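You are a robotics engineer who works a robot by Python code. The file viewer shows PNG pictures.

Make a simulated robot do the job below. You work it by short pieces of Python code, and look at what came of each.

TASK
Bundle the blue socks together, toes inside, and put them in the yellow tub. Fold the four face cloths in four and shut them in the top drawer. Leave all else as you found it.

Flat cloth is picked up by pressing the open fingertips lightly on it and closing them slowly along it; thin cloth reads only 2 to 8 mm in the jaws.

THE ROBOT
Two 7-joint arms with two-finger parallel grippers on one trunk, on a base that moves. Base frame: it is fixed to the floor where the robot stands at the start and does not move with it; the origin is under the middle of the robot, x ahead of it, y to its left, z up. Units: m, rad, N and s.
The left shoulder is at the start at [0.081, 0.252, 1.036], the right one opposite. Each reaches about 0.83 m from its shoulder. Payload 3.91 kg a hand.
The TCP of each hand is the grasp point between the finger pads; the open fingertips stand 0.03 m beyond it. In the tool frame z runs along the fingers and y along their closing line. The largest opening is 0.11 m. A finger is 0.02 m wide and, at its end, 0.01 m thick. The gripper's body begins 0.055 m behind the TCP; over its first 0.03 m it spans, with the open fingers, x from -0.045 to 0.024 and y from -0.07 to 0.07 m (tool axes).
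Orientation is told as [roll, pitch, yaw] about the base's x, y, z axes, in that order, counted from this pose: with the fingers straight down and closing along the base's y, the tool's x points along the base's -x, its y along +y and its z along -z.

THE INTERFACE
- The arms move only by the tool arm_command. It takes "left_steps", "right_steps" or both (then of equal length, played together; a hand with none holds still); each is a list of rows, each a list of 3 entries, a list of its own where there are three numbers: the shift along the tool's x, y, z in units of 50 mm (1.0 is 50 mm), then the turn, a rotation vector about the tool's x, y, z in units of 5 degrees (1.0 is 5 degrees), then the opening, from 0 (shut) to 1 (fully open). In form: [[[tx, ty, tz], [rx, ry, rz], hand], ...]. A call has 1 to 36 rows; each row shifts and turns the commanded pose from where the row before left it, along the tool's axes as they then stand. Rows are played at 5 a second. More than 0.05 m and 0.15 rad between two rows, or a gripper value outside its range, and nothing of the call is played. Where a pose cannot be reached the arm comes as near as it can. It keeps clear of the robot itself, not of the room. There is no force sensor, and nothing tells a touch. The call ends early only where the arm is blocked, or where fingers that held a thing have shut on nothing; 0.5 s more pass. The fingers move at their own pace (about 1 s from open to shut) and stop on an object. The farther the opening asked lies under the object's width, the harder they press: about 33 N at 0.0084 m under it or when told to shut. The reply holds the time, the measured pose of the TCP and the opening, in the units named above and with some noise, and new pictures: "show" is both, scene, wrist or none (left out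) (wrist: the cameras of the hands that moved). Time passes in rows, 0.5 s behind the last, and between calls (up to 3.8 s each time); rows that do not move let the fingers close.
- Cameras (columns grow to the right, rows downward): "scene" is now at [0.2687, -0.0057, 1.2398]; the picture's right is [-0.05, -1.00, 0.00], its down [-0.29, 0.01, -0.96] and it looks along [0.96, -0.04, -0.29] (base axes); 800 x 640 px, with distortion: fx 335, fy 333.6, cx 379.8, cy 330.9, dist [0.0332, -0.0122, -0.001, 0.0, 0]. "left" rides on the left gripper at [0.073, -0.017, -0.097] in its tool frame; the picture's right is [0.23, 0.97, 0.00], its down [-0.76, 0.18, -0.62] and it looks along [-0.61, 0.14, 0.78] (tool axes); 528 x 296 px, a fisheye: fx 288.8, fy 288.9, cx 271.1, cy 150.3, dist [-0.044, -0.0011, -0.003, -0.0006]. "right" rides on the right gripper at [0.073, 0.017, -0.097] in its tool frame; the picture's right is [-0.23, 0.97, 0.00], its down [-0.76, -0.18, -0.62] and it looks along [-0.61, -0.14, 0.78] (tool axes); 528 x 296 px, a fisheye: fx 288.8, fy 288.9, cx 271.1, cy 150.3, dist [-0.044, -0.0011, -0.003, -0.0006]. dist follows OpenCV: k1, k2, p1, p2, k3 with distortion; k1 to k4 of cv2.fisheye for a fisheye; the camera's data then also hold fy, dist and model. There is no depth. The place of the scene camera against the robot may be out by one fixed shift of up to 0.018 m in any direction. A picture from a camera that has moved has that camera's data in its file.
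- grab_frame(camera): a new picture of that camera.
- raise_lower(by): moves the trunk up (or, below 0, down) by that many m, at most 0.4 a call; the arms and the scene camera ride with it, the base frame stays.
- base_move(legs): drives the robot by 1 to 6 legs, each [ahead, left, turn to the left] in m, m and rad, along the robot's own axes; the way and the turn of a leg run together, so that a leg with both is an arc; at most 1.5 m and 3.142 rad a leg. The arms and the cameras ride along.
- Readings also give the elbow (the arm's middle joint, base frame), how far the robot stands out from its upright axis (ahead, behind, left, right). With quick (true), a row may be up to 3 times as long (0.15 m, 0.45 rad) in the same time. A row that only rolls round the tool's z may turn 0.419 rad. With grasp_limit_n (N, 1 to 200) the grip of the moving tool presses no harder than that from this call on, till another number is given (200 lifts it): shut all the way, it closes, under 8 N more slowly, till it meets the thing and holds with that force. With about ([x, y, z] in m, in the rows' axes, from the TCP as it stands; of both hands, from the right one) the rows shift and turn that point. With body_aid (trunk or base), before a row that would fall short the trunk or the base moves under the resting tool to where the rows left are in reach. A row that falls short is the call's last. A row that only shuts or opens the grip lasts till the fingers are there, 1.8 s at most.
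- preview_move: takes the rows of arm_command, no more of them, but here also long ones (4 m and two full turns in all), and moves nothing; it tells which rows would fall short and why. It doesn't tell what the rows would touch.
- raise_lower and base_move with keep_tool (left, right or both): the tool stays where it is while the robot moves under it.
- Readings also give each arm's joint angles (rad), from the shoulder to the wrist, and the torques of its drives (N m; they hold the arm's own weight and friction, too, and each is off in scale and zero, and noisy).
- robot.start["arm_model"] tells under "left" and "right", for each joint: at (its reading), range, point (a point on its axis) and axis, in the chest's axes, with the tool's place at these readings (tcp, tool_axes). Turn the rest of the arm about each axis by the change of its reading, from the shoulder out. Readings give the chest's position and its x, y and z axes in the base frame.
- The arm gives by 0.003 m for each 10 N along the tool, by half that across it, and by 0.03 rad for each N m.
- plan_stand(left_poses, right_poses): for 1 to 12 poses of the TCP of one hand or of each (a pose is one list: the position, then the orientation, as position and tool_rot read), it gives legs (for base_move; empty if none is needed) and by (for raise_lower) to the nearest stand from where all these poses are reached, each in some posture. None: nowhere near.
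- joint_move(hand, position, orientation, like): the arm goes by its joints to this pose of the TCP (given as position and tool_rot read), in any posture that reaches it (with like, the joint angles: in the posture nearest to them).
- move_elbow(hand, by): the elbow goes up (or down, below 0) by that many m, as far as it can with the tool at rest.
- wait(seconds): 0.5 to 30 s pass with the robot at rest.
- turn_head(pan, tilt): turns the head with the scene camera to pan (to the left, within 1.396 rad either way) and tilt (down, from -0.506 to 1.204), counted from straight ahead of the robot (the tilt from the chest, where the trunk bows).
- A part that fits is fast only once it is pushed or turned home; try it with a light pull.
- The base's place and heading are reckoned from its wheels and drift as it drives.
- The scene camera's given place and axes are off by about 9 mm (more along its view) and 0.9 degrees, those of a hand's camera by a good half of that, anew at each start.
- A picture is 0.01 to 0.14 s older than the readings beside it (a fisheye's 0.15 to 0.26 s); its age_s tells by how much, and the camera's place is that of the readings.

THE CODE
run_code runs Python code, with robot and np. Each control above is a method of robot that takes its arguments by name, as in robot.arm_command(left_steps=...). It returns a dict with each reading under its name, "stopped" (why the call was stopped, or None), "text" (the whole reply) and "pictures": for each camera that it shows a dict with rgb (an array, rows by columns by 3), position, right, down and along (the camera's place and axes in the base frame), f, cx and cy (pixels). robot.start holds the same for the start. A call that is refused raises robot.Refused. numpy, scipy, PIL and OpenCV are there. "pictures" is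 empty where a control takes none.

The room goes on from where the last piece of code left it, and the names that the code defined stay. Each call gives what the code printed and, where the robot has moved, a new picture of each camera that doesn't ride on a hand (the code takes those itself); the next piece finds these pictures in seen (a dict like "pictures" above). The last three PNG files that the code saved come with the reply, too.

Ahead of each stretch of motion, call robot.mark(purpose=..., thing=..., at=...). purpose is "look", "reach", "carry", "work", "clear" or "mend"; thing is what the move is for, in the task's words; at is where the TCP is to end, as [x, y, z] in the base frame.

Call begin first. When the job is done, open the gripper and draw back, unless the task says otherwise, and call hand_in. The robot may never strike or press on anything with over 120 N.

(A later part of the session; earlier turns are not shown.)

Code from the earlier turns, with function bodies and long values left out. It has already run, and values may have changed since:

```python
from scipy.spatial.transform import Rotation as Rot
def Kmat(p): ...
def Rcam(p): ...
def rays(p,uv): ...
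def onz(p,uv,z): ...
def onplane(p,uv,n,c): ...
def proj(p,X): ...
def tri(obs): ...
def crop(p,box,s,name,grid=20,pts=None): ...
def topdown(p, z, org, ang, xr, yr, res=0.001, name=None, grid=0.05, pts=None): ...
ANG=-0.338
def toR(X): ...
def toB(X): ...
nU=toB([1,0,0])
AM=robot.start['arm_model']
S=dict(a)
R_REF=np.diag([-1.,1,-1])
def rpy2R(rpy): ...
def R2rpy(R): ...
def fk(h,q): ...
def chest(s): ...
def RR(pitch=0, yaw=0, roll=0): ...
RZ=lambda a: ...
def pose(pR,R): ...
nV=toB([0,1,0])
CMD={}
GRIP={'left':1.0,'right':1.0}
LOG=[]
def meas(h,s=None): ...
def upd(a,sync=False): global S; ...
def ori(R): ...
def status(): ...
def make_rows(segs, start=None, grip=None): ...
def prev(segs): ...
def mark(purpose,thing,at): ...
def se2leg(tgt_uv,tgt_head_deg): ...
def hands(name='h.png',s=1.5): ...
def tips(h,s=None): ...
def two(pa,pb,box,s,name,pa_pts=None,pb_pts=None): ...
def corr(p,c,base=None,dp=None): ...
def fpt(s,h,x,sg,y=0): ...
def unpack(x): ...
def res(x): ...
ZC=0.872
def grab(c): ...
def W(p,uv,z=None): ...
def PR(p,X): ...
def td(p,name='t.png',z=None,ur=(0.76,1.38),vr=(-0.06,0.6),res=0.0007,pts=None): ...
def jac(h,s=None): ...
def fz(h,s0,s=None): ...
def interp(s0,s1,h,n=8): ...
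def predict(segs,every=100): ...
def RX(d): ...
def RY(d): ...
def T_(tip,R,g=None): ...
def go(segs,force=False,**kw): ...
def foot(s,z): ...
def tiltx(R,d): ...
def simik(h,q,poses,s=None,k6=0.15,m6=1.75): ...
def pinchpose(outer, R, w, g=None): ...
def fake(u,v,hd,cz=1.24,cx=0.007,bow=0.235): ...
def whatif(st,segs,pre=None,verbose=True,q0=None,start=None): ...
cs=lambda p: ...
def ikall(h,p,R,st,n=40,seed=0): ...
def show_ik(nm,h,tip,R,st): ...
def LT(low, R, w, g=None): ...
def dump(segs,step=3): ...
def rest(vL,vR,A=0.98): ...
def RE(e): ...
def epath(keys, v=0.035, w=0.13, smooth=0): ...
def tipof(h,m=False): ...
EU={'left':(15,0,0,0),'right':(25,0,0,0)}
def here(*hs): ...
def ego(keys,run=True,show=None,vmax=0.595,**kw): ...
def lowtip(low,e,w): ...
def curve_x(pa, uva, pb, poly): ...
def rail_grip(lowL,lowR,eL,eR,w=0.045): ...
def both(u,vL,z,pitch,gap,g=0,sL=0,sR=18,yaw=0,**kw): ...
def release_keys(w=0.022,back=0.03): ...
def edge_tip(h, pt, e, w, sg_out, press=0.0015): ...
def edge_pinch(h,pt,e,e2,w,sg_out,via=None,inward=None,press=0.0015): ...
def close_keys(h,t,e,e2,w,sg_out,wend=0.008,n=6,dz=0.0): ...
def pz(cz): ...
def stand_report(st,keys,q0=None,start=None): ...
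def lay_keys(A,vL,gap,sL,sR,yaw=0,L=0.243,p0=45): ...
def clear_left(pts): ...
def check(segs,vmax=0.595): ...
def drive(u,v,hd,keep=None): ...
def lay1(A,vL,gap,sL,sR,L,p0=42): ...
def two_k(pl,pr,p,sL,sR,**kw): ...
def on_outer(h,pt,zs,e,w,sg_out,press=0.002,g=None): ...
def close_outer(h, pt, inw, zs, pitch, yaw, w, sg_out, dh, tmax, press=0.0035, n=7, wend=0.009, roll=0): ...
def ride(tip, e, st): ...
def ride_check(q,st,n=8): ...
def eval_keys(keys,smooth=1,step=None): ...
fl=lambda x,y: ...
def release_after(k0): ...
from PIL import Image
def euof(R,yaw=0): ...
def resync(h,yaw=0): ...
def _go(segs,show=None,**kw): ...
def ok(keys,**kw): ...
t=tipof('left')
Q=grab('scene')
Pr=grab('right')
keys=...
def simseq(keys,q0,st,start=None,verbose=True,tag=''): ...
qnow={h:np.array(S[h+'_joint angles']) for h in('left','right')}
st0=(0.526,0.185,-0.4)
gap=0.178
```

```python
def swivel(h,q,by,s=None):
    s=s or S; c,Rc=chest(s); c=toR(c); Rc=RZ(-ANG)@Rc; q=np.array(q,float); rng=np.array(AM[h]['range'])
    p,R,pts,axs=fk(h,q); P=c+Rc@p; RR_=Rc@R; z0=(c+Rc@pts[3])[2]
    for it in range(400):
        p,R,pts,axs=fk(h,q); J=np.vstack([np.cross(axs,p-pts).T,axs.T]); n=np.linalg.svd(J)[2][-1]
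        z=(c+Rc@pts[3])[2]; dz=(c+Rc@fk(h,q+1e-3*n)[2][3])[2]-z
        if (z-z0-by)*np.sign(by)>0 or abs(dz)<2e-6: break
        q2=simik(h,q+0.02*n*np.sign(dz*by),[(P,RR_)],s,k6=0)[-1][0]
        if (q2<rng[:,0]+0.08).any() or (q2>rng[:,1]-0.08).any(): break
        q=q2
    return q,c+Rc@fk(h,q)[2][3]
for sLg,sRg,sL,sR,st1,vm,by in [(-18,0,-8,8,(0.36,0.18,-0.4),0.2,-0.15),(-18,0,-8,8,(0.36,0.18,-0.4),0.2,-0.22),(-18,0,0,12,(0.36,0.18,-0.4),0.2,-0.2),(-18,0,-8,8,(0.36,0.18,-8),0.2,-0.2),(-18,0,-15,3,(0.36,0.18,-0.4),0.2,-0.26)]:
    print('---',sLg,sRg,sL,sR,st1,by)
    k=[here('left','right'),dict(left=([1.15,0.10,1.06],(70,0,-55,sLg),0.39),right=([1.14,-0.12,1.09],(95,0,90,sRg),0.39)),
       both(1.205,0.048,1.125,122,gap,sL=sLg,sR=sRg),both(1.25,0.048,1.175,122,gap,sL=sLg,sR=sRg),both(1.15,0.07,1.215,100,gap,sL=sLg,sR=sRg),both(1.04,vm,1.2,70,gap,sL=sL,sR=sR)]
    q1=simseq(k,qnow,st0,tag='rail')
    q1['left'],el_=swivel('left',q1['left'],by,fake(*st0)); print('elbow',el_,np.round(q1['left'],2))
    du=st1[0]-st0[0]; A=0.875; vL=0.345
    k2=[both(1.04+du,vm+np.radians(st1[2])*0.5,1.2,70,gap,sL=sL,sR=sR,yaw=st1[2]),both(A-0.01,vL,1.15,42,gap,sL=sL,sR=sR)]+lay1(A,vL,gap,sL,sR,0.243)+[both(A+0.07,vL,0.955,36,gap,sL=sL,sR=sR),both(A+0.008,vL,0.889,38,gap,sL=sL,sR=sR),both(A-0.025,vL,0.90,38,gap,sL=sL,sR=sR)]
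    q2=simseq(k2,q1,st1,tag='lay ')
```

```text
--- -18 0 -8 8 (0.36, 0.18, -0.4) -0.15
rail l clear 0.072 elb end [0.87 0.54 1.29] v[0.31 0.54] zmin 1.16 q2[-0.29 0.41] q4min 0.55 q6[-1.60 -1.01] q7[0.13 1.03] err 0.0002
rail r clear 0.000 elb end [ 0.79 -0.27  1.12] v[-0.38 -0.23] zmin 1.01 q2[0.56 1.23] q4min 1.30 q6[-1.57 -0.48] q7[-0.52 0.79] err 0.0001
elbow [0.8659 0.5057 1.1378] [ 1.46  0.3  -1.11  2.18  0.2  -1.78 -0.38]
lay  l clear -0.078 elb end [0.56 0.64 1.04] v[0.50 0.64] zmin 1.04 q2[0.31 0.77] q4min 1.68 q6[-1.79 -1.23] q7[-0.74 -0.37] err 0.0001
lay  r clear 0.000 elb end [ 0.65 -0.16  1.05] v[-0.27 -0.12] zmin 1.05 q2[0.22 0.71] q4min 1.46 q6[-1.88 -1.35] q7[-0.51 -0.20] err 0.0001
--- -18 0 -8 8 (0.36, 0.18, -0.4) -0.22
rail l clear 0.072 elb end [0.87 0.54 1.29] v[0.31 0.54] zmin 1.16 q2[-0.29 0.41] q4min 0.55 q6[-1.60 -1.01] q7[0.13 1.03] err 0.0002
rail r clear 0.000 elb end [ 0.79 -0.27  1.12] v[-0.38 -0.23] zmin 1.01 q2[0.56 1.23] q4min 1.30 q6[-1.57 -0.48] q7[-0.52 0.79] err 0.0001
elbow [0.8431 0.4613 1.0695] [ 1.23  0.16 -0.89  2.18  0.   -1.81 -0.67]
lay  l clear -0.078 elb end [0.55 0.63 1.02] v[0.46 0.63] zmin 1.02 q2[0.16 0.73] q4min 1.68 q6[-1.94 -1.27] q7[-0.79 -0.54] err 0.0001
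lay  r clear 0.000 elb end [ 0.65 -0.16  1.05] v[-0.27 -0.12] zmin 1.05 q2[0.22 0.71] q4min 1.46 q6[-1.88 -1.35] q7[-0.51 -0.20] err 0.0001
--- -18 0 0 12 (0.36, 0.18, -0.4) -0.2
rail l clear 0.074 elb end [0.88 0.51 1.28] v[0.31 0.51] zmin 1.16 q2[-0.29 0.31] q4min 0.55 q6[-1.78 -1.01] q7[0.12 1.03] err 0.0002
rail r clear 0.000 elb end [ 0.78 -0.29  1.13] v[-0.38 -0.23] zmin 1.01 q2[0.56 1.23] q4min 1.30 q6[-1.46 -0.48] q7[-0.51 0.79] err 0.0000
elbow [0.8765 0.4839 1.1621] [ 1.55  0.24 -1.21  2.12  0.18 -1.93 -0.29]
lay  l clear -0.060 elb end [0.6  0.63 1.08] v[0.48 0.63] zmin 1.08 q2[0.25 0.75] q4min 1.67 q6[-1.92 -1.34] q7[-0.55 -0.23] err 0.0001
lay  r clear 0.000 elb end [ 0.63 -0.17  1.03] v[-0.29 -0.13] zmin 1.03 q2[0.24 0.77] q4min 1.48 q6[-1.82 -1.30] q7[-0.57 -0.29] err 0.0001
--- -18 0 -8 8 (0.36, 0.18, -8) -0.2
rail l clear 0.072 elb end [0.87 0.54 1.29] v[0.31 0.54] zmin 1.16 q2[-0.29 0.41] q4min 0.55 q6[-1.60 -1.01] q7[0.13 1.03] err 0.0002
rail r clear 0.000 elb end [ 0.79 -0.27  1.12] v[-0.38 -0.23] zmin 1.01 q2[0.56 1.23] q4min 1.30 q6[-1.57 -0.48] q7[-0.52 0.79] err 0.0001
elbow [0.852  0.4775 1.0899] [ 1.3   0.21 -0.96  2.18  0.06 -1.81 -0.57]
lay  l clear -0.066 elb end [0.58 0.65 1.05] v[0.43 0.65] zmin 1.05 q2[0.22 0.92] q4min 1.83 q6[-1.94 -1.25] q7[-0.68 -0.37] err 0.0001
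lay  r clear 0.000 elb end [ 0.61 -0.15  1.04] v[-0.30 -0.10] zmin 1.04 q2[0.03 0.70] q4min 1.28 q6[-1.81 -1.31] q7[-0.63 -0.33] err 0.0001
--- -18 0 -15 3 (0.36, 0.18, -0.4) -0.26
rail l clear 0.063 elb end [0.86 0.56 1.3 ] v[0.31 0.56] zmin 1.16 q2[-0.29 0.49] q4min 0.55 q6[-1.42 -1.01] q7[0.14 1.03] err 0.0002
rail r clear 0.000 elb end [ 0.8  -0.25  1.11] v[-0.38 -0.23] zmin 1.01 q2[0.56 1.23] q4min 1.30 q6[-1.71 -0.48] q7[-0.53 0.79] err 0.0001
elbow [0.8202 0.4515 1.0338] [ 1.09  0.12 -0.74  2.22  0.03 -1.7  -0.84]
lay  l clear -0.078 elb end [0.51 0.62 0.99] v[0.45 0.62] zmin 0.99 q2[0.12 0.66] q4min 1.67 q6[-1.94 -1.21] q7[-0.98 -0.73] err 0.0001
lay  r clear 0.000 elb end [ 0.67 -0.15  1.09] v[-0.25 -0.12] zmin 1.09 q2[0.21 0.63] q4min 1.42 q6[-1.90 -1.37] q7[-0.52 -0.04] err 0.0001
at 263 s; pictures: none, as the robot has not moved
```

```python
for l in LOG:
    if l['t']<95: continue
    b=l['robot x, y, heading']; s_='%.0f b(%.2f %.2f %.0f) '%(l['t'],*toR(b[:2]),np.degrees(b[2]-ANG))
    for h in('left','right'):
        p,R=meas(h,l); t=p+0.03*R[:,2]; e=euof(R); el=toR(l[h+'_elbow'])
        s_+='| %.3f %.3f %.3f p%.0f r%.0f s%.0f w%.0f e(%.2f %.2f %.2f) '%(*t,e[0],e[2],e[3],1000*l[h+'_gripper_width'],*el)
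    print(s_)
```

```text
97 b(0.53 0.19 -0) | 1.109 0.351 1.000 p15 r0 s0 w44 e(0.85 0.58 1.24) | 1.054 0.021 1.034 p25 r0 s-0 w43 e(0.83 -0.26 1.21) 
101 b(0.53 0.19 -0) | 1.176 0.325 1.142 p128 r-90 s-0 w44 e(0.87 0.54 1.18) | 1.177 0.149 1.143 p128 r90 s18 w43 e(0.88 -0.14 1.18) 
103 b(0.53 0.19 -0) | 1.244 0.327 1.174 p128 r-90 s-0 w44 e(0.87 0.51 1.19) | 1.243 0.151 1.178 p128 r90 s18 w43 e(0.88 -0.11 1.19) 
106 b(0.53 0.19 -0) | 1.257 0.327 1.158 p128 r-90 s-0 w3 e(0.88 0.50 1.17) | 1.256 0.151 1.162 p128 r90 s18 w4 e(0.88 -0.09 1.18) 
110 b(0.53 0.19 -0) | 1.046 0.215 1.144 p45 r-90 s-0 w3 e(0.87 0.52 1.31) | 1.047 0.035 1.145 p45 r90 s18 w4 e(0.76 -0.31 1.34) 
114 b(0.53 0.19 -0) | 1.167 0.216 1.003 p36 r-90 s0 w3 e(0.88 0.48 1.23) | 1.167 0.034 1.003 p36 r90 s18 w4 e(0.84 -0.24 1.29) 
117 b(0.53 0.19 -0) | 1.069 0.212 0.890 p38 r-90 s0 w3 e(0.87 0.50 1.16) | 1.069 0.030 0.890 p38 r90 s18 w4 e(0.81 -0.28 1.21) 
122 b(0.53 0.19 -0) | 1.161 0.385 0.990 p25 r0 s-0 w43 e(0.84 0.59 1.18) | 1.101 0.060 1.020 p22 r0 s0 w34 e(0.86 -0.20 1.25) 
124 b(0.53 0.19 -0) | 1.161 0.385 0.990 p25 r0 s-0 w43 e(0.84 0.59 1.18) | 1.122 0.226 0.885 p20 r0 s-10 w34 e(0.87 0.03 1.17) 
125 b(0.53 0.18 -0) | 1.160 0.385 0.989 p25 r0 s-0 w43 e(0.84 0.59 1.18) | 1.122 0.224 0.881 p20 r0 s-10 w36 e(0.87 0.03 1.17) 
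132 b(0.53 0.19 -0) | 1.161 0.385 0.990 p25 r0 s-0 w43 e(0.84 0.59 1.18) | 1.122 0.211 0.880 p20 r0 s-19 w8 e(0.85 0.06 1.14) 
134 b(0.53 0.19 -0) | 1.161 0.385 0.990 p25 r0 s-0 w43 e(0.84 0.59 1.18) | 1.123 0.195 0.924 p20 r-0 s-8 w8 e(0.87 -0.03 1.16) 
138 b(0.53 0.19 -0) | 1.161 0.385 0.990 p25 r-0 s-0 w43 e(0.84 0.59 1.18) | 1.120 0.027 0.903 p20 r-0 s18 w8 e(0.82 -0.24 1.12) 
141 b(0.53 0.19 -0) | 1.161 0.385 0.990 p25 r0 s-0 w43 e(0.84 0.59 1.18) | 1.021 -0.040 1.030 p20 r0 s5 w33 e(0.78 -0.31 1.19) 
142 b(0.53 0.19 -0) | 1.202 0.436 0.885 p22 r-0 s7 w32 e(0.85 0.55 1.14) | 1.022 -0.040 1.030 p20 r0 s5 w33 e(0.78 -0.31 1.19) 
143 b(0.53 0.19 -0) | 1.202 0.436 0.880 p22 r-0 s7 w32 e(0.85 0.55 1.14) | 1.021 -0.040 1.030 p20 r0 s5 w33 e(0.78 -0.31 1.19) 
145 b(0.53 0.19 -0) | 1.201 0.450 0.882 p22 r-0 s20 w2 e(0.86 0.52 1.14) | 1.021 -0.040 1.030 p20 r0 s5 w33 e(0.78 -0.31 1.19) 
149 b(0.53 0.19 -0) | 1.101 0.280 1.240 p48 r-90 s-3 w2 e(0.84 0.58 1.32) | 1.021 -0.040 1.030 p20 r0 s5 w33 e(0.78 -0.31 1.19) 
156 b(0.53 0.18 -0) | 1.102 0.280 1.240 p48 r-90 s-3 w2 e(0.84 0.58 1.32) | 1.023 0.258 1.058 p82 r-0 s-4 w40 e(0.87 -0.02 1.14) 
160 b(0.53 0.19 -0) | 1.102 0.280 1.240 p48 r-90 s-3 w2 e(0.84 0.58 1.32) | 1.075 0.255 1.049 p82 r-0 s-4 w4 e(0.87 -0.03 1.15) 
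163 b(0.53 0.19 -0) | 0.987 0.231 1.170 p42 r-90 s-6 w2 e(0.85 0.56 1.31) | 0.986 0.041 1.170 p42 r90 s10 w3 e(0.77 -0.30 1.35) 
166 b(0.39 0.17 0) | 0.848 0.221 1.170 p42 r-90 s-6 w2 e(0.71 0.55 1.31) | 0.848 0.032 1.169 p42 r90 s10 w3 e(0.63 -0.31 1.35) 
174 b(0.39 0.17 0) | 0.956 0.220 1.004 p36 r-90 s-2 w2 e(0.73 0.52 1.22) | 0.957 0.017 1.004 p36 r90 s10 w3 e(0.68 -0.28 1.27) 
177 b(0.39 0.17 0) | 0.861 0.220 0.891 p38 r-90 s-2 w2 e(0.72 0.52 1.15) | 0.872 0.004 0.890 p38 r90 s10 w3 e(0.66 -0.30 1.20) 
182 b(0.39 0.17 0) | 1.214 0.374 1.070 p68 r-90 s-0 w44 e(0.74 0.51 1.21) | 0.919 0.020 1.031 p15 r-0 s-0 w36 e(0.71 -0.24 1.25) 
184 b(0.39 0.17 0) | 1.214 0.375 1.071 p68 r-90 s0 w44 e(0.74 0.51 1.21) | 0.908 0.235 0.887 p14 r0 s-13 w38 e(0.73 0.02 1.18) 
185 b(0.39 0.17 0) | 1.213 0.374 1.071 p68 r-90 s0 w44 e(0.74 0.50 1.21) | 0.908 0.233 0.882 p14 r0 s-13 w37 e(0.73 0.02 1.17) 
188 b(0.39 0.17 0) | 1.214 0.375 1.071 p68 r-90 s0 w44 e(0.74 0.51 1.21) | 0.908 0.219 0.882 p14 r-0 s-21 w4 e(0.72 0.04 1.17) 
190 b(0.39 0.17 0) | 1.214 0.375 1.071 p68 r-90 s0 w44 e(0.74 0.51 1.21) | 0.910 0.197 0.929 p14 r-0 s-8 w4 e(0.75 -0.05 1.20) 
191 b(0.39 0.17 0) | 1.214 0.375 1.071 p68 r-90 s0 w44 e(0.74 0.51 1.21) | 0.907 0.219 0.888 p12 r0 s-19 w4 e(0.73 0.03 1.18) 
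193 b(0.39 0.17 0) | 1.214 0.375 1.071 p68 r-90 s0 w44 e(0.74 0.51 1.21) | 0.907 0.204 0.882 p12 r-0 s-7 w33 e(0.74 -0.04 1.18) 
200 b(0.39 0.17 0) | 1.214 0.375 1.071 p68 r-90 s0 w44 e(0.74 0.51 1.21) | 0.907 0.194 0.882 p12 r-0 s-19 w7 e(0.73 0.00 1.18) 
202 b(0.39 0.17 0) | 1.214 0.375 1.071 p68 r-90 s0 w44 e(0.74 0.51 1.21) | 0.907 0.174 0.925 p12 r-0 s-8 w7 e(0.75 -0.07 1.20) 
206 b(0.39 0.17 0) | 1.214 0.375 1.070 p68 r-90 s0 w44 e(0.74 0.51 1.21) | 0.907 0.008 0.907 p13 r-1 s52 w6 e(0.62 -0.32 1.11) 
209 b(0.39 0.17 0) | 1.214 0.375 1.071 p68 r-90 s0 w44 e(0.74 0.51 1.21) | 0.903 -0.021 0.943 p12 r0 s52 w40 e(0.60 -0.33 1.13) 
215 b(0.39 0.17 0) | 1.160 0.362 1.109 p120 r-82 s5 w44 e(0.72 0.48 1.10) | 1.084 0.210 1.125 p118 r98 s20 w46 e(0.69 -0.09 1.05) 
217 b(0.53 0.19 15) | 1.225 0.574 1.109 p122 r-90 s18 w44 e(0.77 0.57 1.10) | 1.191 0.407 1.126 p122 r90 s33 w46 e(0.89 0.01 1.05) 
219 b(0.53 0.19 15) | 1.251 0.622 1.181 p122 r-90 s18 w42 e(0.77 0.58 1.14) | 1.250 0.452 1.176 p122 r90 s33 w42 e(0.90 0.09 1.12) 
221 b(0.53 0.19 15) | 1.260 0.621 1.165 p122 r-90 s18 w4 e(0.79 0.56 1.14) | 1.260 0.453 1.160 p122 r90 s33 w3 e(0.89 0.12 1.13) 
226 b(0.53 0.19 15) | 1.040 0.366 1.150 p42 r-90 s18 w4 e(0.79 0.57 1.20) | 1.041 0.188 1.150 p42 r90 s26 w3 e(0.91 -0.19 1.17) 
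234 b(0.53 0.19 15) | 1.160 0.369 1.005 p36 r-90 s18 w4 e(0.81 0.51 1.17) | 1.160 0.192 1.005 p36 r90 s26 w3 e(0.90 -0.18 1.12) 
237 b(0.53 0.19 15) | 1.062 0.363 0.889 p38 r-90 s18 w4 e(0.77 0.55 1.09) | 1.064 0.186 0.890 p38 r90 s26 w3 e(0.85 -0.20 1.06) 
242 b(0.53 0.19 15) | 1.130 0.440 0.990 p17 r15 s8 w35 e(0.79 0.52 1.11) | 1.131 0.070 1.070 p67 r96 s32 w45 e(0.80 -0.31 1.15) 
244 b(0.53 0.18 -0) | 1.175 0.262 0.990 p18 r-0 s3 w35 e(0.87 0.43 1.11) | 1.075 -0.094 1.071 p70 r90 s17 w45 e(0.66 -0.37 1.15) 
246 b(0.53 0.18 -0) | 1.118 0.386 0.889 p18 r-0 s-11 w35 e(0.78 0.56 1.02) | 1.076 -0.094 1.071 p70 r90 s17 w45 e(0.66 -0.37 1.15) 
247 b(0.53 0.18 -0) | 1.117 0.386 0.881 p18 r-0 s-11 w35 e(0.78 0.56 1.02) | 1.075 -0.095 1.070 p70 r90 s17 w45 e(0.66 -0.37 1.15) 
254 b(0.53 0.18 -0) | 1.117 0.377 0.881 p18 r-0 s-22 w7 e(0.77 0.56 1.01) | 1.075 -0.094 1.071 p70 r90 s17 w45 e(0.66 -0.37 1.15) 
255 b(0.53 0.18 -0) | 1.117 0.355 0.916 p18 r-0 s-22 w6 e(0.78 0.55 1.02) | 1.075 -0.094 1.071 p70 r90 s17 w45 e(0.66 -0.37 1.15) 
258 b(0.53 0.18 -0) | 1.118 0.188 0.915 p18 r-0 s20 w6 e(0.85 0.34 1.10) | 1.076 -0.095 1.070 p70 r90 s17 w45 e(0.66 -0.37 1.15) 
259 b(0.53 0.18 -0) | 1.118 0.173 0.903 p18 r-0 s24 w6 e(0.85 0.31 1.14) | 1.075 -0.094 1.070 p70 r90 s17 w45 e(0.66 -0.37 1.15) 
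260 b(0.53 0.18 -0) | 1.118 0.166 0.905 p18 r-0 s24 w24 e(0.85 0.30 1.15) | 1.075 -0.095 1.070 p70 r90 s17 w45 e(0.66 -0.37 1.15) 
263 b(0.53 0.18 -0) | 1.115 0.151 0.991 p30 r-12 s-6 w43 e(0.88 0.46 1.16) | 1.075 -0.094 1.071 p70 r90 s17 w45 e(0.66 -0.37 1.15)
at 263 s; pictures: none, as the robot has not moved
```

```python
def simq(keys,q0,st,h):
    keys=[{kk:vv for kk,vv in k.items() if kk!=('right' if h=='left' else 'left')} for k in keys]
    sg=epath(keys); rows,traj=make_rows(sg,start={h:T_(keys[0][h][0],RE(keys[0][h][1]))[:2]})
    o=simik(h,q0,traj[h],fake(*st)); return o
def rep(o,h='left'):
    E=np.array([x[1][3] for x in o]); Qs=np.array([x[0] for x in o]); cl=min(clear_left(x[1]) for x in o) if h=='left' else 0
    return 'clear %.3f end %s v[%.2f %.2f] zmin %.2f q2[%.2f %.2f] q4[%.2f %.2f] q6[%.2f %.2f] err %.4f'%(cl,np.round(E[-1],2),E[:,1].min(),E[:,1].max(),E[:,2].min(),Qs[:,1].min(),Qs[:,1].max(),Qs[:,3].min(),Qs[:,3].max(),Qs[:,5].min(),Qs[:,5].max(),max(x[2] for x in o))
sLg,sRg=-18,0; A=0.885; vL=0.34
import itertools
for sL,(bu,bh),ph,by in itertools.product((-10,5),((0.36,0),(0.30,0),(0.30,10)),(58,),(-0.26,-0.34)):
    sR=sL+14; st1=(bu,0.18,bh); vm=0.22
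    k=[here('left','right'),dict(left=([1.15,0.10,1.06],(70,0,-55,sLg),0.39),right=([1.14,-0.12,1.09],(95,0,90,sRg),0.39)),
       both(1.205,0.048,1.125,122,gap,sL=sLg,sR=sRg),both(1.25,0.048,1.175,122,gap,sL=sLg,sR=sRg),both(1.15,0.07,1.215,100,gap,sL=sLg,sR=sRg),both(1.09,vm,1.19,80,gap,sL=sL,sR=sR)]
    o=simq(k,qnow['left'],st0,'left'); q,el_=swivel('left',o[-1][0],by,fake(*st0))
    p_=np.array([bu,0.18])+RZ(np.radians(bh+0.4))[:2,:2]@(np.array([1.09,vm])-st0[:2])
    k2=[both(p_[0],p_[1],1.19,80,gap,sL=sL,sR=sR,yaw=bh+0.4),both(A-0.01,vL,1.137,ph,gap,sL=sL,sR=sR),both(A+0.004,vL,1.113,ph,gap,sL=sL,sR=sR),both(A+0.107,vL,1.003,42,gap,sL=sL,sR=sR),both(A+0.07,vL,0.955,40,gap,sL=sL,sR=sR),both(A+0.008,vL,0.889,40,gap,sL=sL,sR=sR),both(A-0.025,vL,0.90,40,gap,sL=sL,sR=sR)]
    print(sL,st1,ph,by,np.round(el_,2),rep(simq(k2,q,st1,'left')))
```

```text
-10 (0.36, 0.18, 0) 58 -0.26 [0.8  0.47 1.01] clear -0.059 end [0.5  0.56 0.95] v[0.47 0.56] zmin 0.95 q2[0.17 0.43] q4[1.70 2.33] q6[-1.74 -1.33] err 0.0000
-10 (0.36, 0.18, 0) 58 -0.34 [0.73 0.34 0.97] clear 0.038 end [0.46 0.42 0.91] v[0.35 0.42] zmin 0.91 q2[-0.19 -0.01] q4[1.70 2.33] q6[-1.84 -1.32] err 0.0000
-10 (0.3, 0.18, 0) 58 -0.26 [0.8  0.47 1.01] clear -0.072 end [0.48 0.54 0.96] v[0.47 0.54] zmin 0.96 q2[0.17 0.39] q4[1.40 2.15] q6[-1.60 -1.26] err 0.0000
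-10 (0.3, 0.18, 0) 58 -0.34 [0.73 0.34 0.97] clear 0.040 end [0.45 0.42 0.92] v[0.35 0.42] zmin 0.92 q2[-0.19 -0.01] q4[1.40 2.15] q6[-1.71 -1.32] err 0.0000
-10 (0.3, 0.18, 10) 58 -0.26 [0.8  0.47 1.01] clear -0.065 end [0.47 0.53 0.97] v[0.48 0.53] zmin 0.97 q2[0.05 0.24] q4[1.14 2.11] q6[-1.51 -1.19] err 0.0000
-10 (0.3, 0.18, 10) 58 -0.34 [0.73 0.34 0.97] clear 0.031 end [0.44 0.43 0.94] v[0.39 0.43] zmin 0.94 q2[-0.19 -0.06] q4[1.14 2.11] q6[-1.60 -1.28] err 0.0000
5 (0.36, 0.18, 0) 58 -0.26 [0.79 0.4  1.  ] clear 0.012 end [0.48 0.45 0.92] v[0.39 0.45] zmin 0.92 q2[-0.05 0.10] q4[1.66 2.28] q6[-1.93 -1.52] err 0.0001
5 (0.36, 0.18, 0) 58 -0.34 [0.73 0.32 0.98] clear 0.061 end [0.46 0.4  0.91] v[0.33 0.40] zmin 0.91 q2[-0.24 -0.07] q4[1.66 2.28] q6[-1.89 -1.42] err 0.0000
5 (0.3, 0.18, 0) 58 -0.26 [0.79 0.4  1.  ] clear 0.002 end [0.48 0.46 0.94] v[0.39 0.46] zmin 0.94 q2[-0.05 0.13] q4[1.36 2.08] q6[-1.79 -1.44] err 0.0001
5 (0.3, 0.18, 0) 58 -0.34 [0.73 0.32 0.98] clear 0.052 end [0.46 0.41 0.93] v[0.33 0.41] zmin 0.93 q2[-0.24 -0.04] q4[1.36 2.08] q6[-1.76 -1.41] err 0.0000
5 (0.3, 0.18, 10) 58 -0.26 [0.79 0.4  1.  ] clear 0.009 end [0.46 0.45 0.95] v[0.42 0.45] zmin 0.95 q2[-0.13 0.02] q4[1.10 2.00] q6[-1.69 -1.34] err 0.0001
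5 (0.3, 0.18, 10) 58 -0.34 [0.73 0.32 0.98] clear 0.026 end [0.46 0.43 0.95] v[0.37 0.43] zmin 0.95 q2[-0.24 -0.03] q4[1.10 2.00] q6[-1.67 -1.33] err 0.0000
at 263 s; pictures: none, as the robot has not moved
```

```python
def clear_right(pts):
    sh,el,wr=pts[1],pts[3],pts[5]; best=9
    for a_,b_,r0,r1 in((sh,el,0.06,0.06),(el,el,0.078,0.078),(el,wr,0.05,0.075)):
        for f in np.linspace(0,1,9):
            p=a_+(b_-a_)*f; r=r0+(r1-r0)*f; ds=[]
            for cu,cv in((0.78,-0.33),(0.6,-0.43)): ds.append(np.hypot(max(np.hypot(p[0]-cu,p[1]-cv)-0.055,0),max(p[2]-0.925,0)))
            bx=lambda u0,u1,v0,v1,z1: np.linalg.norm([max(u0-p[0],p[0]-u1,0),max(v0-p[1],p[1]-v1,0),max(p[2]-z1,0)])
            ds+=[bx(0.5,0.9,-0.7,-0.15,0.845),bx(0.965,1.22,-0.32,-0.09,0.932),bx(0.786,1.36,-0.06,0.563,0.905)]
            best=min(best,min(ds)-r)
    return best
print(toR(onplane(Q,[(444,126),(460,125.5),(485,119),(510,124),(560,124),(580,122),(593,123)],nU,1.245)))
poly=np.array([(356,0),(390,70),(432,125),(455,190),(500,265),(545,345),(575,370),(602,402)])/3
for uv in[(444,126),(460,125.5),(485,119),(510,124),(540,124.5),(560,124),(578,122)]: print(uv,curve_x(Q,uv,Pr,poly))
for sRg in(0,-6):
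  for mid in([1.14,-0.12,1.09],[1.13,-0.12,1.12]):
    keys=[here('right'),dict(right=(mid,(92,0,90,sRg),0.39)),dict(right=([1.205,-0.13,1.13],(122,0,90,sRg),0.39)),dict(right=([1.25,-0.13,1.175],(122,0,90,sRg),0.39))]
    o=simq(keys,qnow['right'],st0,'right'); print(sRg,mid,[int(1000*clear_right(x[1])) for x in o],rep(o,'right'))
```

```text
[[ 1.245   0.0781  1.144 ]
 [ 1.245   0.0537  1.1446]
 [ 1.245   0.0176  1.1531]
 [ 1.245  -0.0223  1.1459]
 [ 1.245  -0.0985  1.1451]
 [ 1.245  -0.1276  1.1474]
 [ 1.245  -0.1479  1.1458]]
(444, 126) (array([1.2484, 0.0776, 1.1427]), 5.0)
(460, 125.5) (array([1.2386, 0.0551, 1.147 ]), 0.1)
(485, 119) (array([1.2434, 0.018 , 1.1537]), 0.2)
(510, 124) (array([ 1.2344, -0.0186,  1.15  ]), 0.1)
(540, 124.5) (array([ 1.235 , -0.064 ,  1.1486]), 0.1)
(560, 124) (array([ 1.2422, -0.0971,  1.1461]), 0.1)
(578, 122) (array([ 1.2449, -0.1245,  1.1475]), 0.1)
0 [1.14, -0.12, 1.09] [150, 133, 115, 93, 69, 53, 38, 26, 18, 6, 28, 48] clear 0.000 end [ 0.77 -0.23  1.04] v[-0.38 -0.23] zmin 1.01 q2[0.55 1.23] q4[1.30 2.17] q6[-0.80 -0.58] err 0.0000
0 [1.13, -0.12, 1.12] [150, 137, 123, 106, 86, 68, 49, 32, 23, 6, 28, 49] clear 0.000 end [ 0.77 -0.23  1.04] v[-0.38 -0.23] zmin 1.02 q2[0.56 1.23] q4[1.30 2.17] q6[-0.86 -0.59] err 0.0001
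-6 [1.14, -0.12, 1.09] [150, 135, 119, 100, 79, 60, 49, 39, 30, 19, 7, 29, 52] clear 0.000 end [ 0.78 -0.22  1.05] v[-0.38 -0.22] zmin 1.02 q2[0.54 1.23] q4[1.31 2.17] q6[-0.96 -0.63] err 0.0001
-6 [1.13, -0.12, 1.12] [150, 138, 125, 110, 92, 76, 62, 48, 37, 25, 7, 29, 52] clear 0.000 end [ 0.78 -0.23  1.05] v[-0.38 -0.23] zmin 1.03 q2[0.55 1.23] q4[1.31 2.17] q6[-1.02 -0.63] err 0.0001
at 263 s; pictures: none, as the robot has not moved
```

```python
sLg,sRg=-18,-2
eL=(122,0,-90,sLg); eR=(122,0,90,sRg)
keys=[dict(left=([1.15,0.11,1.07],(72,0,-55,sLg),0.39),right=([1.13,-0.115,1.115],(92,0,90,4),0.39)),
      dict(left=([1.200,0.062,1.143],eL,0.39),right=([1.200,-0.122,1.145],eR,0.39))]
sg=eval_keys(keys)
if ok(keys,smooth=1):
    mark('reach','white face cloth',[1.175,0.062,1.128])
    ego(keys,smooth=1,vmax=0.6); status()
    PL,PRr=hands(); Q=grab('scene')
```

```text
clear [74, 74, 74, 74, 74, 74, 74, 74, 74, 74, 74, 74, 74, 74, 74, 74, 74, 74, 74, 74]
left 20 rows; elbow end [0.8763 0.3614 1.1746] vmax 0.476 zmin 1.162 wrist [1.0226 0.13   1.0321] q [ 1.67 -0.14 -2.1   0.98 -0.72 -1.25  0.7 ] err 0.0000
right 20 rows; elbow end [ 0.7323 -0.2402  1.0116] vmax -0.240 zmin 1.011 wrist [ 1.0135 -0.1143  1.0284] q [ 0.83  0.6  -0.66  1.51 -1.56 -0.66  0.63] err 0.0001
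20 rows: every row is in reach
t 267.1 base [0.5261 0.1848] head -0.4 chest [0.5355 0.1845 1.2391] bow 0.24 out [0.69, 0.28, 0.31, 0.51] trunk [-0.488, 0.027]
left [1.1764 0.0721 1.1272] fing [ 0.8  -0.31  0.51] close [-0.53 -0.    0.85] w 0.043 elb [0.8763 0.363  1.172 ] q [ 1.66 -0.14 -2.09  0.98 -0.74 -1.24  0.69] cmd-meas [-0.0006 -0.0008  0.0007]
right [ 1.1742 -0.1207  1.1288] fing [ 0.85 -0.04  0.53] close [ 0.53  0.01 -0.85] w 0.0423 elb [ 0.7323 -0.241   1.012 ] q [ 0.84  0.6  -0.67  1.52 -1.55 -0.67  0.62] cmd-meas [ 0.0004 -0.0003  0.0003]
at 267 s; pictures: scene, h.png
```

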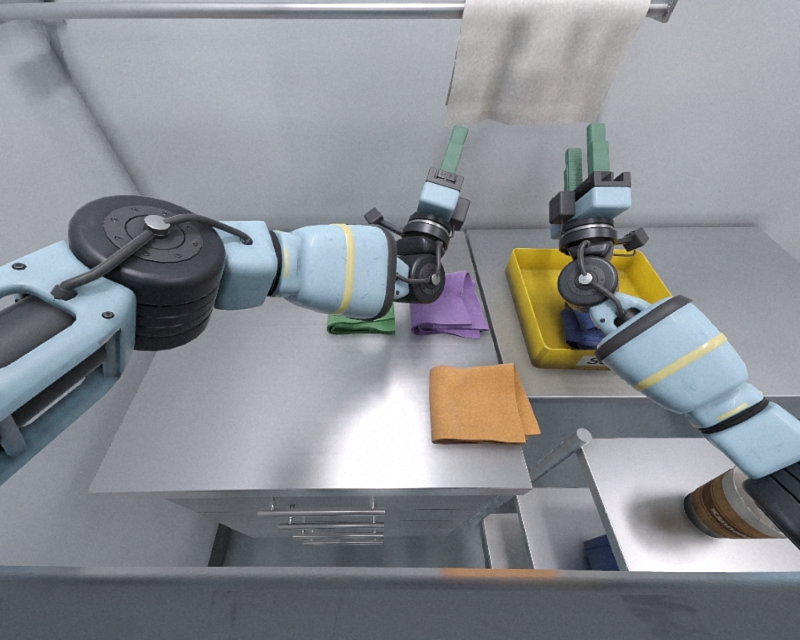

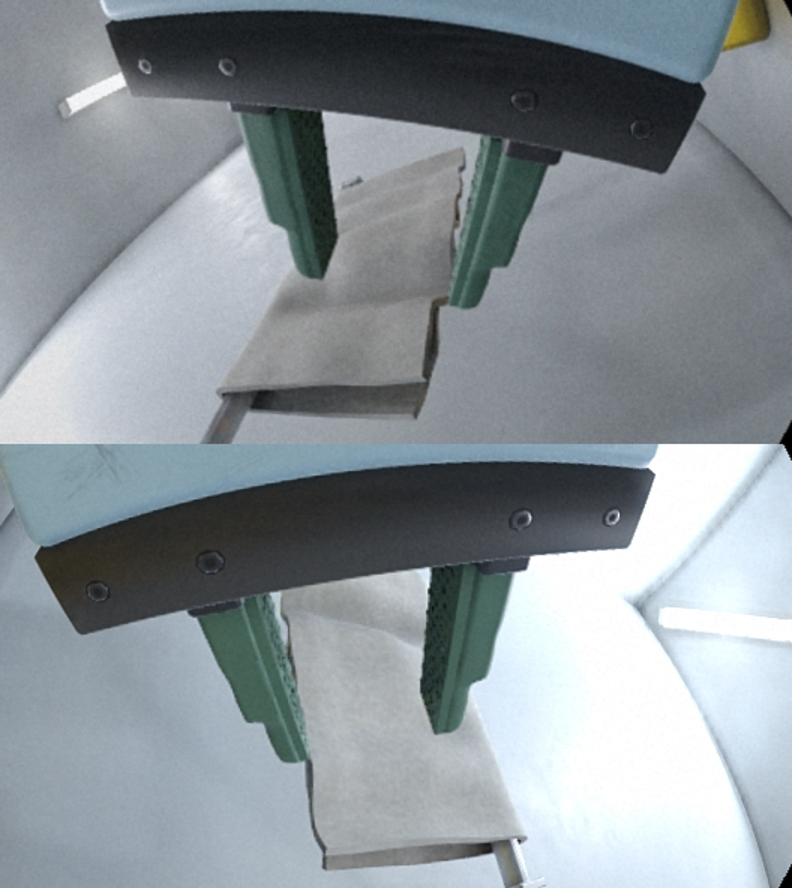

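```python
Limg=Image.fromarray(PL['rgb'][::-1,::-1]).crop((240,170,340,296)).resize((600,756),Image.BICUBIC)
Rimg=Image.fromarray(PRr['rgb'][::-1,::-1]).crop((170,170,270,296)).resize((600,756),Image.BICUBIC)
im=Image.new('RGB',(1200,756)); im.paste(Limg,(0,0)); im.paste(Rimg,(600,0)); im.save('c.png')
fr=lambda x,y:(527-x/1.5,295-(y-444)/1.5)
print('Lfront',tri([(PL,fl(426,381)),(Q,(444,126))]))
print('Lback',tri([(PL,fl(417,417)),(Q,(446,105))]))
print('Rfront',tri([(PRr,fr(324,853)),(Q,(593,123))]))
print('Rback on v',toR(onplane(PRr,[fr(326,869)],nV,-0.15)))
polyL=[fl(*p) for p in[(426,381),(425,350),(430,320),(433,302),(447,298),(451,270),(454,230),(458,170),(463,149)]]
polyR=[fr(*p) for p in[(324,853),(316,830),(311,800),(308,760),(297,700),(290,640),(283,600)]]
for uv in[(452,126),(460,125.5),(470,123),(485,119)]: print(uv,curve_x(Q,uv,PL,polyL))
for uv in[(560,124),(570,123),(578,122),(586,122)]: print(uv,curve_x(Q,uv,PRr,polyR))
```

```text
Lfront (array([ 1.1997, -0.3386,  1.1445]), [0.0003, 0.0003])
Lback (array([ 1.2265, -0.3516,  1.1625]), [0.0005, 0.0005])
Rfront (array([ 1.128 , -0.5576,  1.1454]), [0.0021, 0.0021])
Rback on v [[ 1.3015 -0.15    1.1735]]
(452, 126) (array([1.2407, 0.0666, 1.1455]), 0.4)
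(460, 125.5) (array([1.2407, 0.0545, 1.1461]), 0.2)
(470, 123) (array([1.244 , 0.0392, 1.1482]), 0.2)
(485, 119) (array([1.2568, 0.0142, 1.1487]), 0.2)
(560, 124) (array([ 1.245 , -0.0985,  1.145 ]), 0.4)
(570, 123) (array([ 1.246 , -0.1136,  1.1458]), 0.3)
(578, 122) (array([ 1.2489, -0.1266,  1.1459]), 0.2)
(586, 122) (array([ 1.2493, -0.139 ,  1.1456]), 0.1)
at 267 s; pictures: c.png
```

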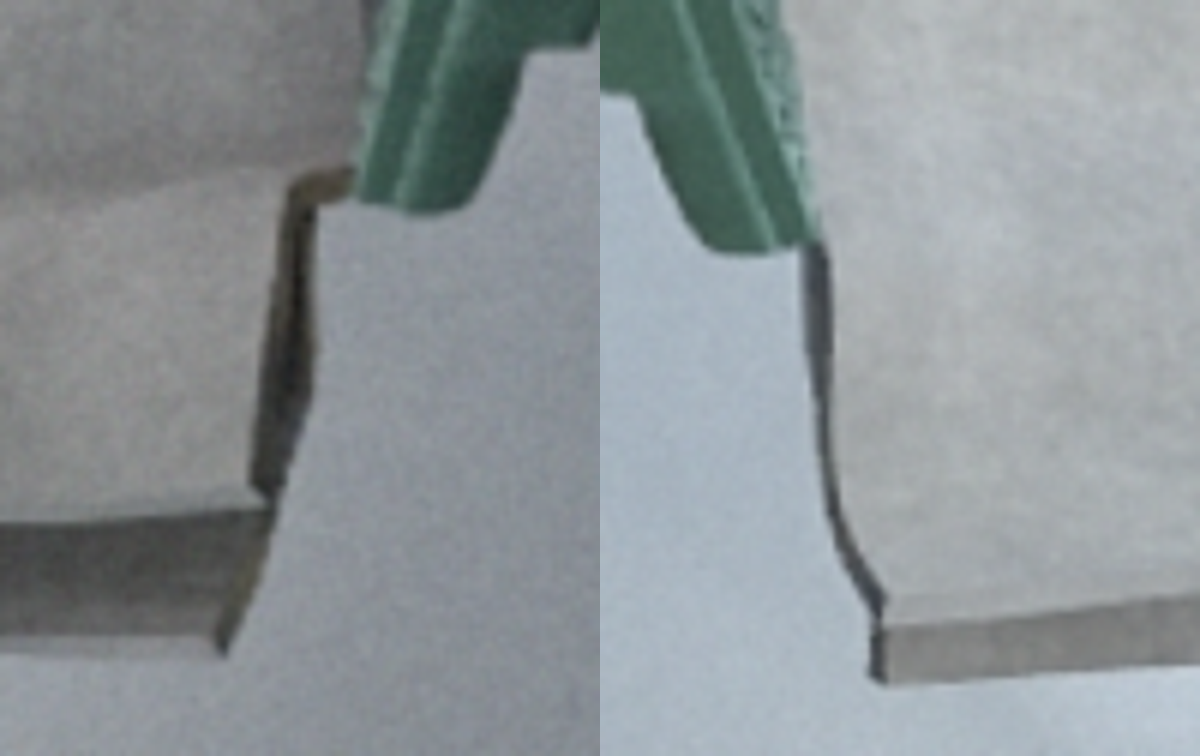

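```python
lowL=[1.257,0.054,1.158]; lowR=[1.263,-0.126,1.158]
kk=lambda dl,ww,g,**kw: dict({h:(lowtip(np.array(l)+dl,e,ww),e,g) for h,l,e in(('left',lowL,eL),('right',lowR,eR))},**kw)
if ok([kk([-0.003,0,-0.023],0.043,0.39,v=0.025),kk([0,0,0],0.043,0.39,v=0.01),kk([0,0,0],0.004,0,n=5)]):
    mark('reach','white face cloth',[1.235,0.064,1.145])
    rail_grip(lowL,lowR,eL,eR,0.043); status(); hands()
```

```text
10 rows: every row is in reach
t 271.0 base [0.5261 0.1848] head -0.4 chest [0.5351 0.1846 1.2395] bow 0.24 out [0.74, 0.28, 0.32, 0.48] trunk [-0.488, 0.027]
left [1.2327 0.065  1.1448] fing [ 0.8  -0.31  0.51] close [-0.53 -0.    0.85] w 0.0027 elb [0.8515 0.3035 1.1521] q [ 1.58 -0.32 -2.08  0.44 -0.85 -0.98  0.93] cmd-meas [-0.0009 -0.0018 -0.0002]
right [ 1.2365 -0.1243  1.1439] fing [ 0.85 -0.03  0.53] close [ 0.53 -0.   -0.85] w 0.005 elb [ 0.7826 -0.2146  1.0409] q [ 1.03  0.51 -0.74  1.22 -1.67 -0.63  0.81] cmd-meas [ 0.     -0.0006 -0.0001]
at 271 s; pictures: scene, a.png, h.png
```

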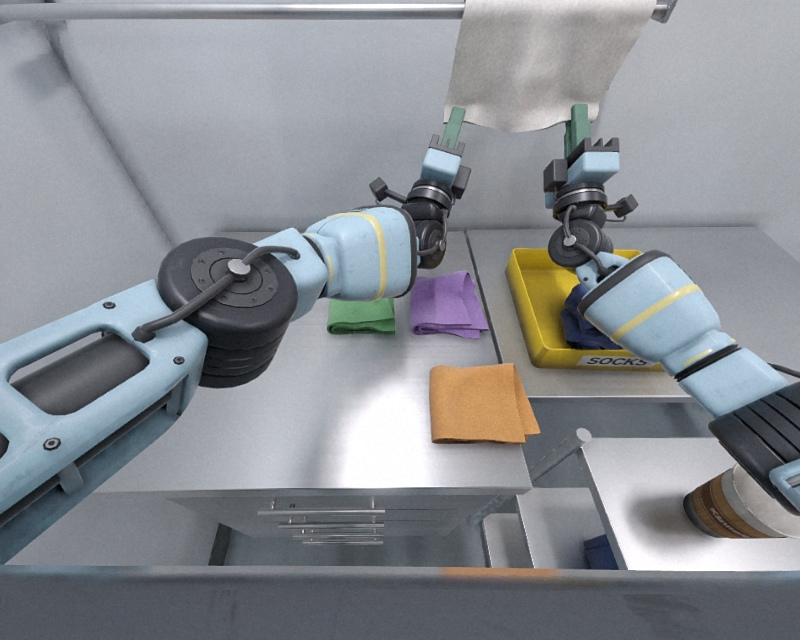

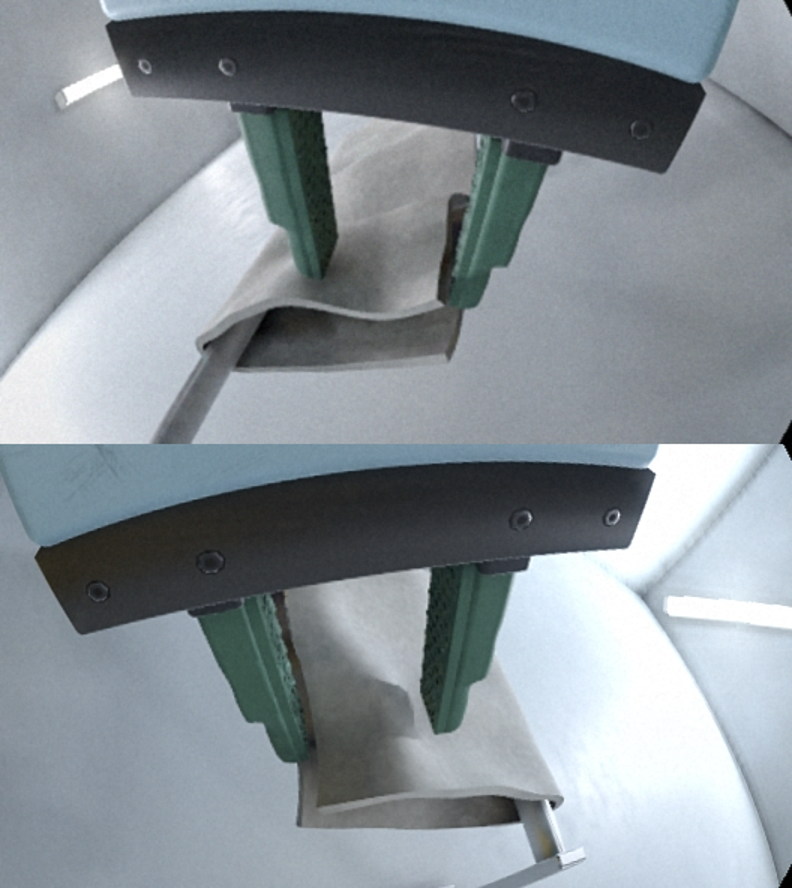

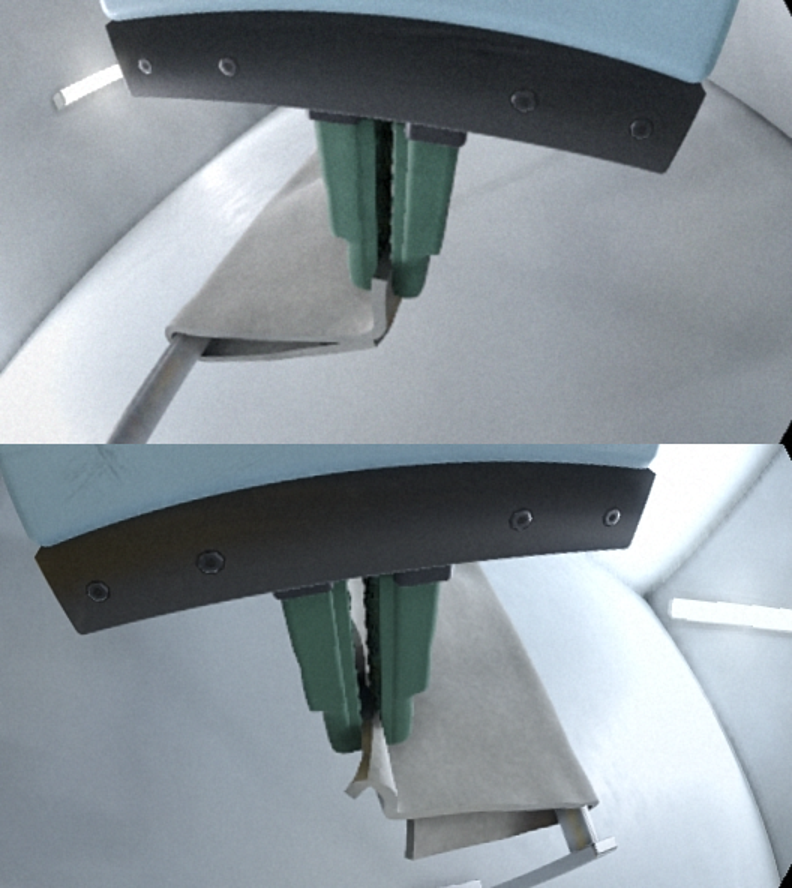

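```python
gap=0.18
keys=[both(1.15,0.075,1.215,102,gap,sL=sLg,sR=sRg,v=0.022),both(1.06,0.21,1.195,80,gap,sL=-6,sR=8,v=0.028)]
sg=eval_keys(keys)
if ok(keys,smooth=1):
    mark('carry','white face cloth',[1.03,0.21,1.2])
    ego(keys,smooth=1,vmax=0.6); status()
    PL,PRr=hands(); Q=grab('scene')
```

```text
clear [74, 74, 74, 74, 74, 74, 74, 74, 74, 74, 73, 71]
left 12 rows; elbow end [0.8732 0.5393 1.2585] vmax 0.539 zmin 1.177 wrist [0.8445 0.2331 1.2329] q [ 1.89  0.41 -1.66  2.17  0.21 -1.64  0.12] err 0.0000
right 12 rows; elbow end [ 0.7779 -0.2604  1.0803] vmax -0.223 zmin 1.021 wrist [ 0.8454 -0.0007  1.2328] q [ 1.13  0.68 -0.83  2.36  0.1  -1.42 -0.56] err 0.0001
12 rows: every row is in reach
t 274.1 base [0.5261 0.1847] head -0.4 chest [0.5353 0.1839 1.2394] bow 0.24 out [0.54, 0.28, 0.42, 0.52] trunk [-0.488, 0.027]
left [1.0311 0.2131 1.1998] fing [ 0.98 -0.1  -0.17] close [ 0.18 -0.    0.98] w 0.0027 elb [0.8729 0.5379 1.2689] q [ 1.93  0.4  -1.69  2.17  0.23 -1.63  0.15] cmd-meas [-0.0005  0.0001  0.0004]
right [1.0302 0.0256 1.1993] fing [ 0.98  0.14 -0.17] close [-0.17  0.   -0.99] w 0.005 elb [ 0.7772 -0.26    1.0789] q [ 1.13  0.68 -0.83  2.36  0.09 -1.42 -0.56] cmd-meas [0.0005 0.0003 0.0009]
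at 275 s; pictures: scene, h.png
```

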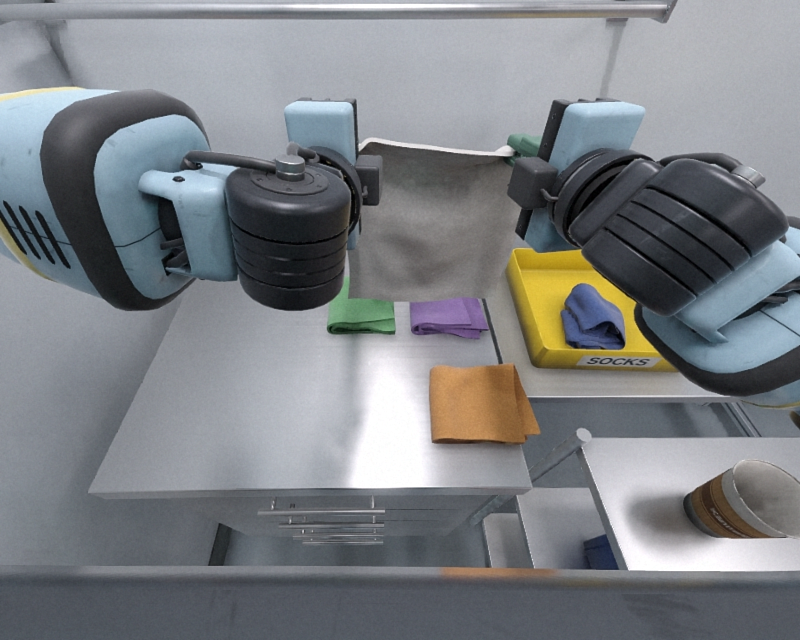

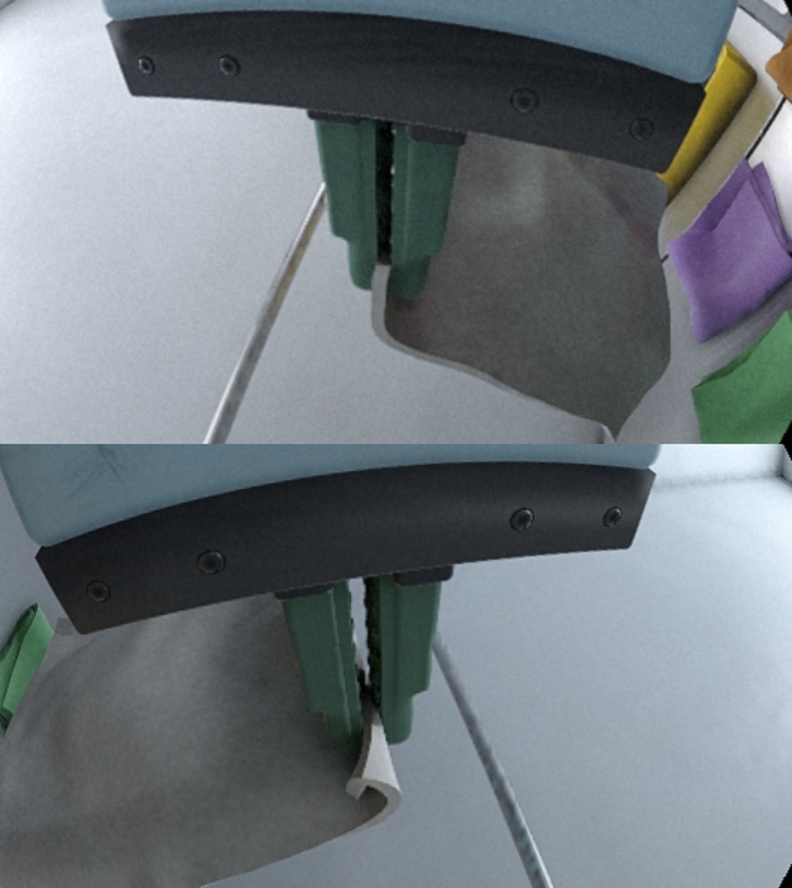

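```python
qnow={h:np.array(S[h+'_joint angles']) for h in('left','right')}
def laykeys(A,vL,sL,sR,ph=58,L=0.243):
    return [both(A-0.012,vL,ZC+L+0.024,ph,gap,sL=sL,sR=sR),both(A+0.002,vL,ZC+L-0.002,ph-2,gap,sL=sL,sR=sR,v=0.015),both(A+0.107,vL,ZC+L-0.112,40,gap,sL=sL,sR=sR,v=0.018),
            both(A+0.07,vL,0.955,38,gap,sL=sL,sR=sR,v=0.018),both(A+0.008,vL,0.889,38,gap,sL=sL,sR=sR,v=0.018),both(A-0.025,vL,0.90,38,gap,sL=sL,sR=sR)]
for by in(-0.24,-0.27,-0.29,-0.31):
    q,el_=swivel('left',qnow['left'],by)
    print('by',by,np.round(el_,3),np.round(q,2))
    for bu in(0.35,0.32):
      for sL in(-6,4):
        st1=(bu,0.18,-0.4); du=bu-0.526
        k2=[both(1.06+du,0.205,1.195,80,gap,sL=-6,sR=8)]+laykeys(0.885,0.335,sL,sL+14)
        print('  ',bu,sL,rep(simq(k2,q,st1,'left')))
k2=[both(1.06-0.19,0.205,1.195,80,gap,sL=-6,sR=8)]+laykeys(0.885,0.335,0,14)
o=simq(k2,qnow['right'],(0.336,0.18,-0.4),'right'); print(rep(o,'right'),min(clear_right(x[1]) for x in o))
```

```text
by -0.24 [0.817 0.46  1.027] [ 1.08  0.15 -0.88  2.17 -0.27 -1.62 -0.77]
   0.35 -6 clear -0.052 end [0.52 0.55 0.96] v[0.46 0.55] zmin 0.96 q2[0.15 0.43] q4[1.63 2.30] q6[-1.79 -1.41] err 0.0002
   0.35 4 clear -0.030 end [0.53 0.53 0.96] v[0.46 0.53] zmin 0.96 q2[0.15 0.37] q4[1.60 2.26] q6[-1.94 -1.55] err 0.0002
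   0.32 -6 clear -0.051 end [0.5  0.54 0.96] v[0.46 0.54] zmin 0.96 q2[0.15 0.40] q4[1.49 2.22] q6[-1.71 -1.37] err 0.0002
   0.32 4 clear -0.029 end [0.52 0.52 0.96] v[0.46 0.52] zmin 0.96 q2[0.15 0.34] q4[1.45 2.19] q6[-1.86 -1.50] err 0.0002
by -0.27 [0.792 0.425 0.998] [ 0.95  0.03 -0.76  2.17 -0.35 -1.56 -0.94]
   0.35 -6 clear -0.036 end [0.49 0.5  0.93] v[0.42 0.50] zmin 0.93 q2[0.04 0.27] q4[1.63 2.30] q6[-1.83 -1.45] err 0.0002
   0.35 4 clear -0.002 end [0.5  0.47 0.93] v[0.42 0.47] zmin 0.93 q2[0.04 0.16] q4[1.60 2.26] q6[-1.93 -1.55] err 0.0002
   0.32 -6 clear -0.033 end [0.48 0.5  0.94] v[0.42 0.50] zmin 0.94 q2[0.04 0.24] q4[1.49 2.22] q6[-1.76 -1.41] err 0.0002
   0.32 4 clear -0.008 end [0.49 0.47 0.94] v[0.42 0.47] zmin 0.94 q2[0.04 0.18] q4[1.45 2.19] q6[-1.86 -1.51] err 0.0002
by -0.29 [0.765 0.388 0.979] [ 0.85 -0.09 -0.67  2.17 -0.42 -1.5  -1.1 ]
   0.35 -6 clear 0.010 end [0.48 0.45 0.92] v[0.38 0.45] zmin 0.92 q2[-0.08 0.09] q4[1.63 2.30] q6[-1.85 -1.47] err 0.0002
   0.35 4 clear 0.047 end [0.48 0.41 0.92] v[0.38 0.42] zmin 0.92 q2[-0.08 -0.00] q4[1.60 2.26] q6[-1.90 -1.49] err 0.0002
   0.32 -6 clear 0.011 end [0.47 0.45 0.92] v[0.38 0.45] zmin 0.92 q2[-0.08 0.09] q4[1.49 2.22] q6[-1.78 -1.43] err 0.0002
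   0.32 4 clear 0.034 end [0.48 0.43 0.93] v[0.38 0.43] zmin 0.93 q2[-0.08 0.02] q4[1.45 2.19] q6[-1.83 -1.49] err 0.0002
by -0.31 [0.718 0.321 0.966] [ 0.7  -0.3  -0.54  2.17 -0.51 -1.37 -1.35]
   0.35 -6 clear 0.049 end [0.47 0.41 0.91] v[0.34 0.41] zmin 0.91 q2[-0.22 -0.04] q4[1.63 2.30] q6[-1.84 -1.41] err 0.0002
   0.35 4 clear 0.063 end [0.47 0.39 0.92] v[0.34 0.39] zmin 0.92 q2[-0.22 -0.09] q4[1.60 2.26] q6[-1.87 -1.41] err 0.0002
   0.32 -6 clear 0.046 end [0.46 0.41 0.92] v[0.34 0.41] zmin 0.92 q2[-0.22 -0.03] q4[1.49 2.22] q6[-1.78 -1.41] err 0.0002
   0.32 4 clear 0.061 end [0.47 0.4  0.92] v[0.34 0.40] zmin 0.92 q2[-0.22 -0.06] q4[1.45 2.19] q6[-1.81 -1.41] err 0.0002
clear 0.000 end [ 0.58 -0.16  1.  ] v[-0.27 -0.11] zmin 1.00 q2[0.18 0.67] q4[1.40 2.35] q6[-1.63 -1.26] err 0.0000 0.07312208415437156
at 275 s; pictures: none, as the robot has not moved
```

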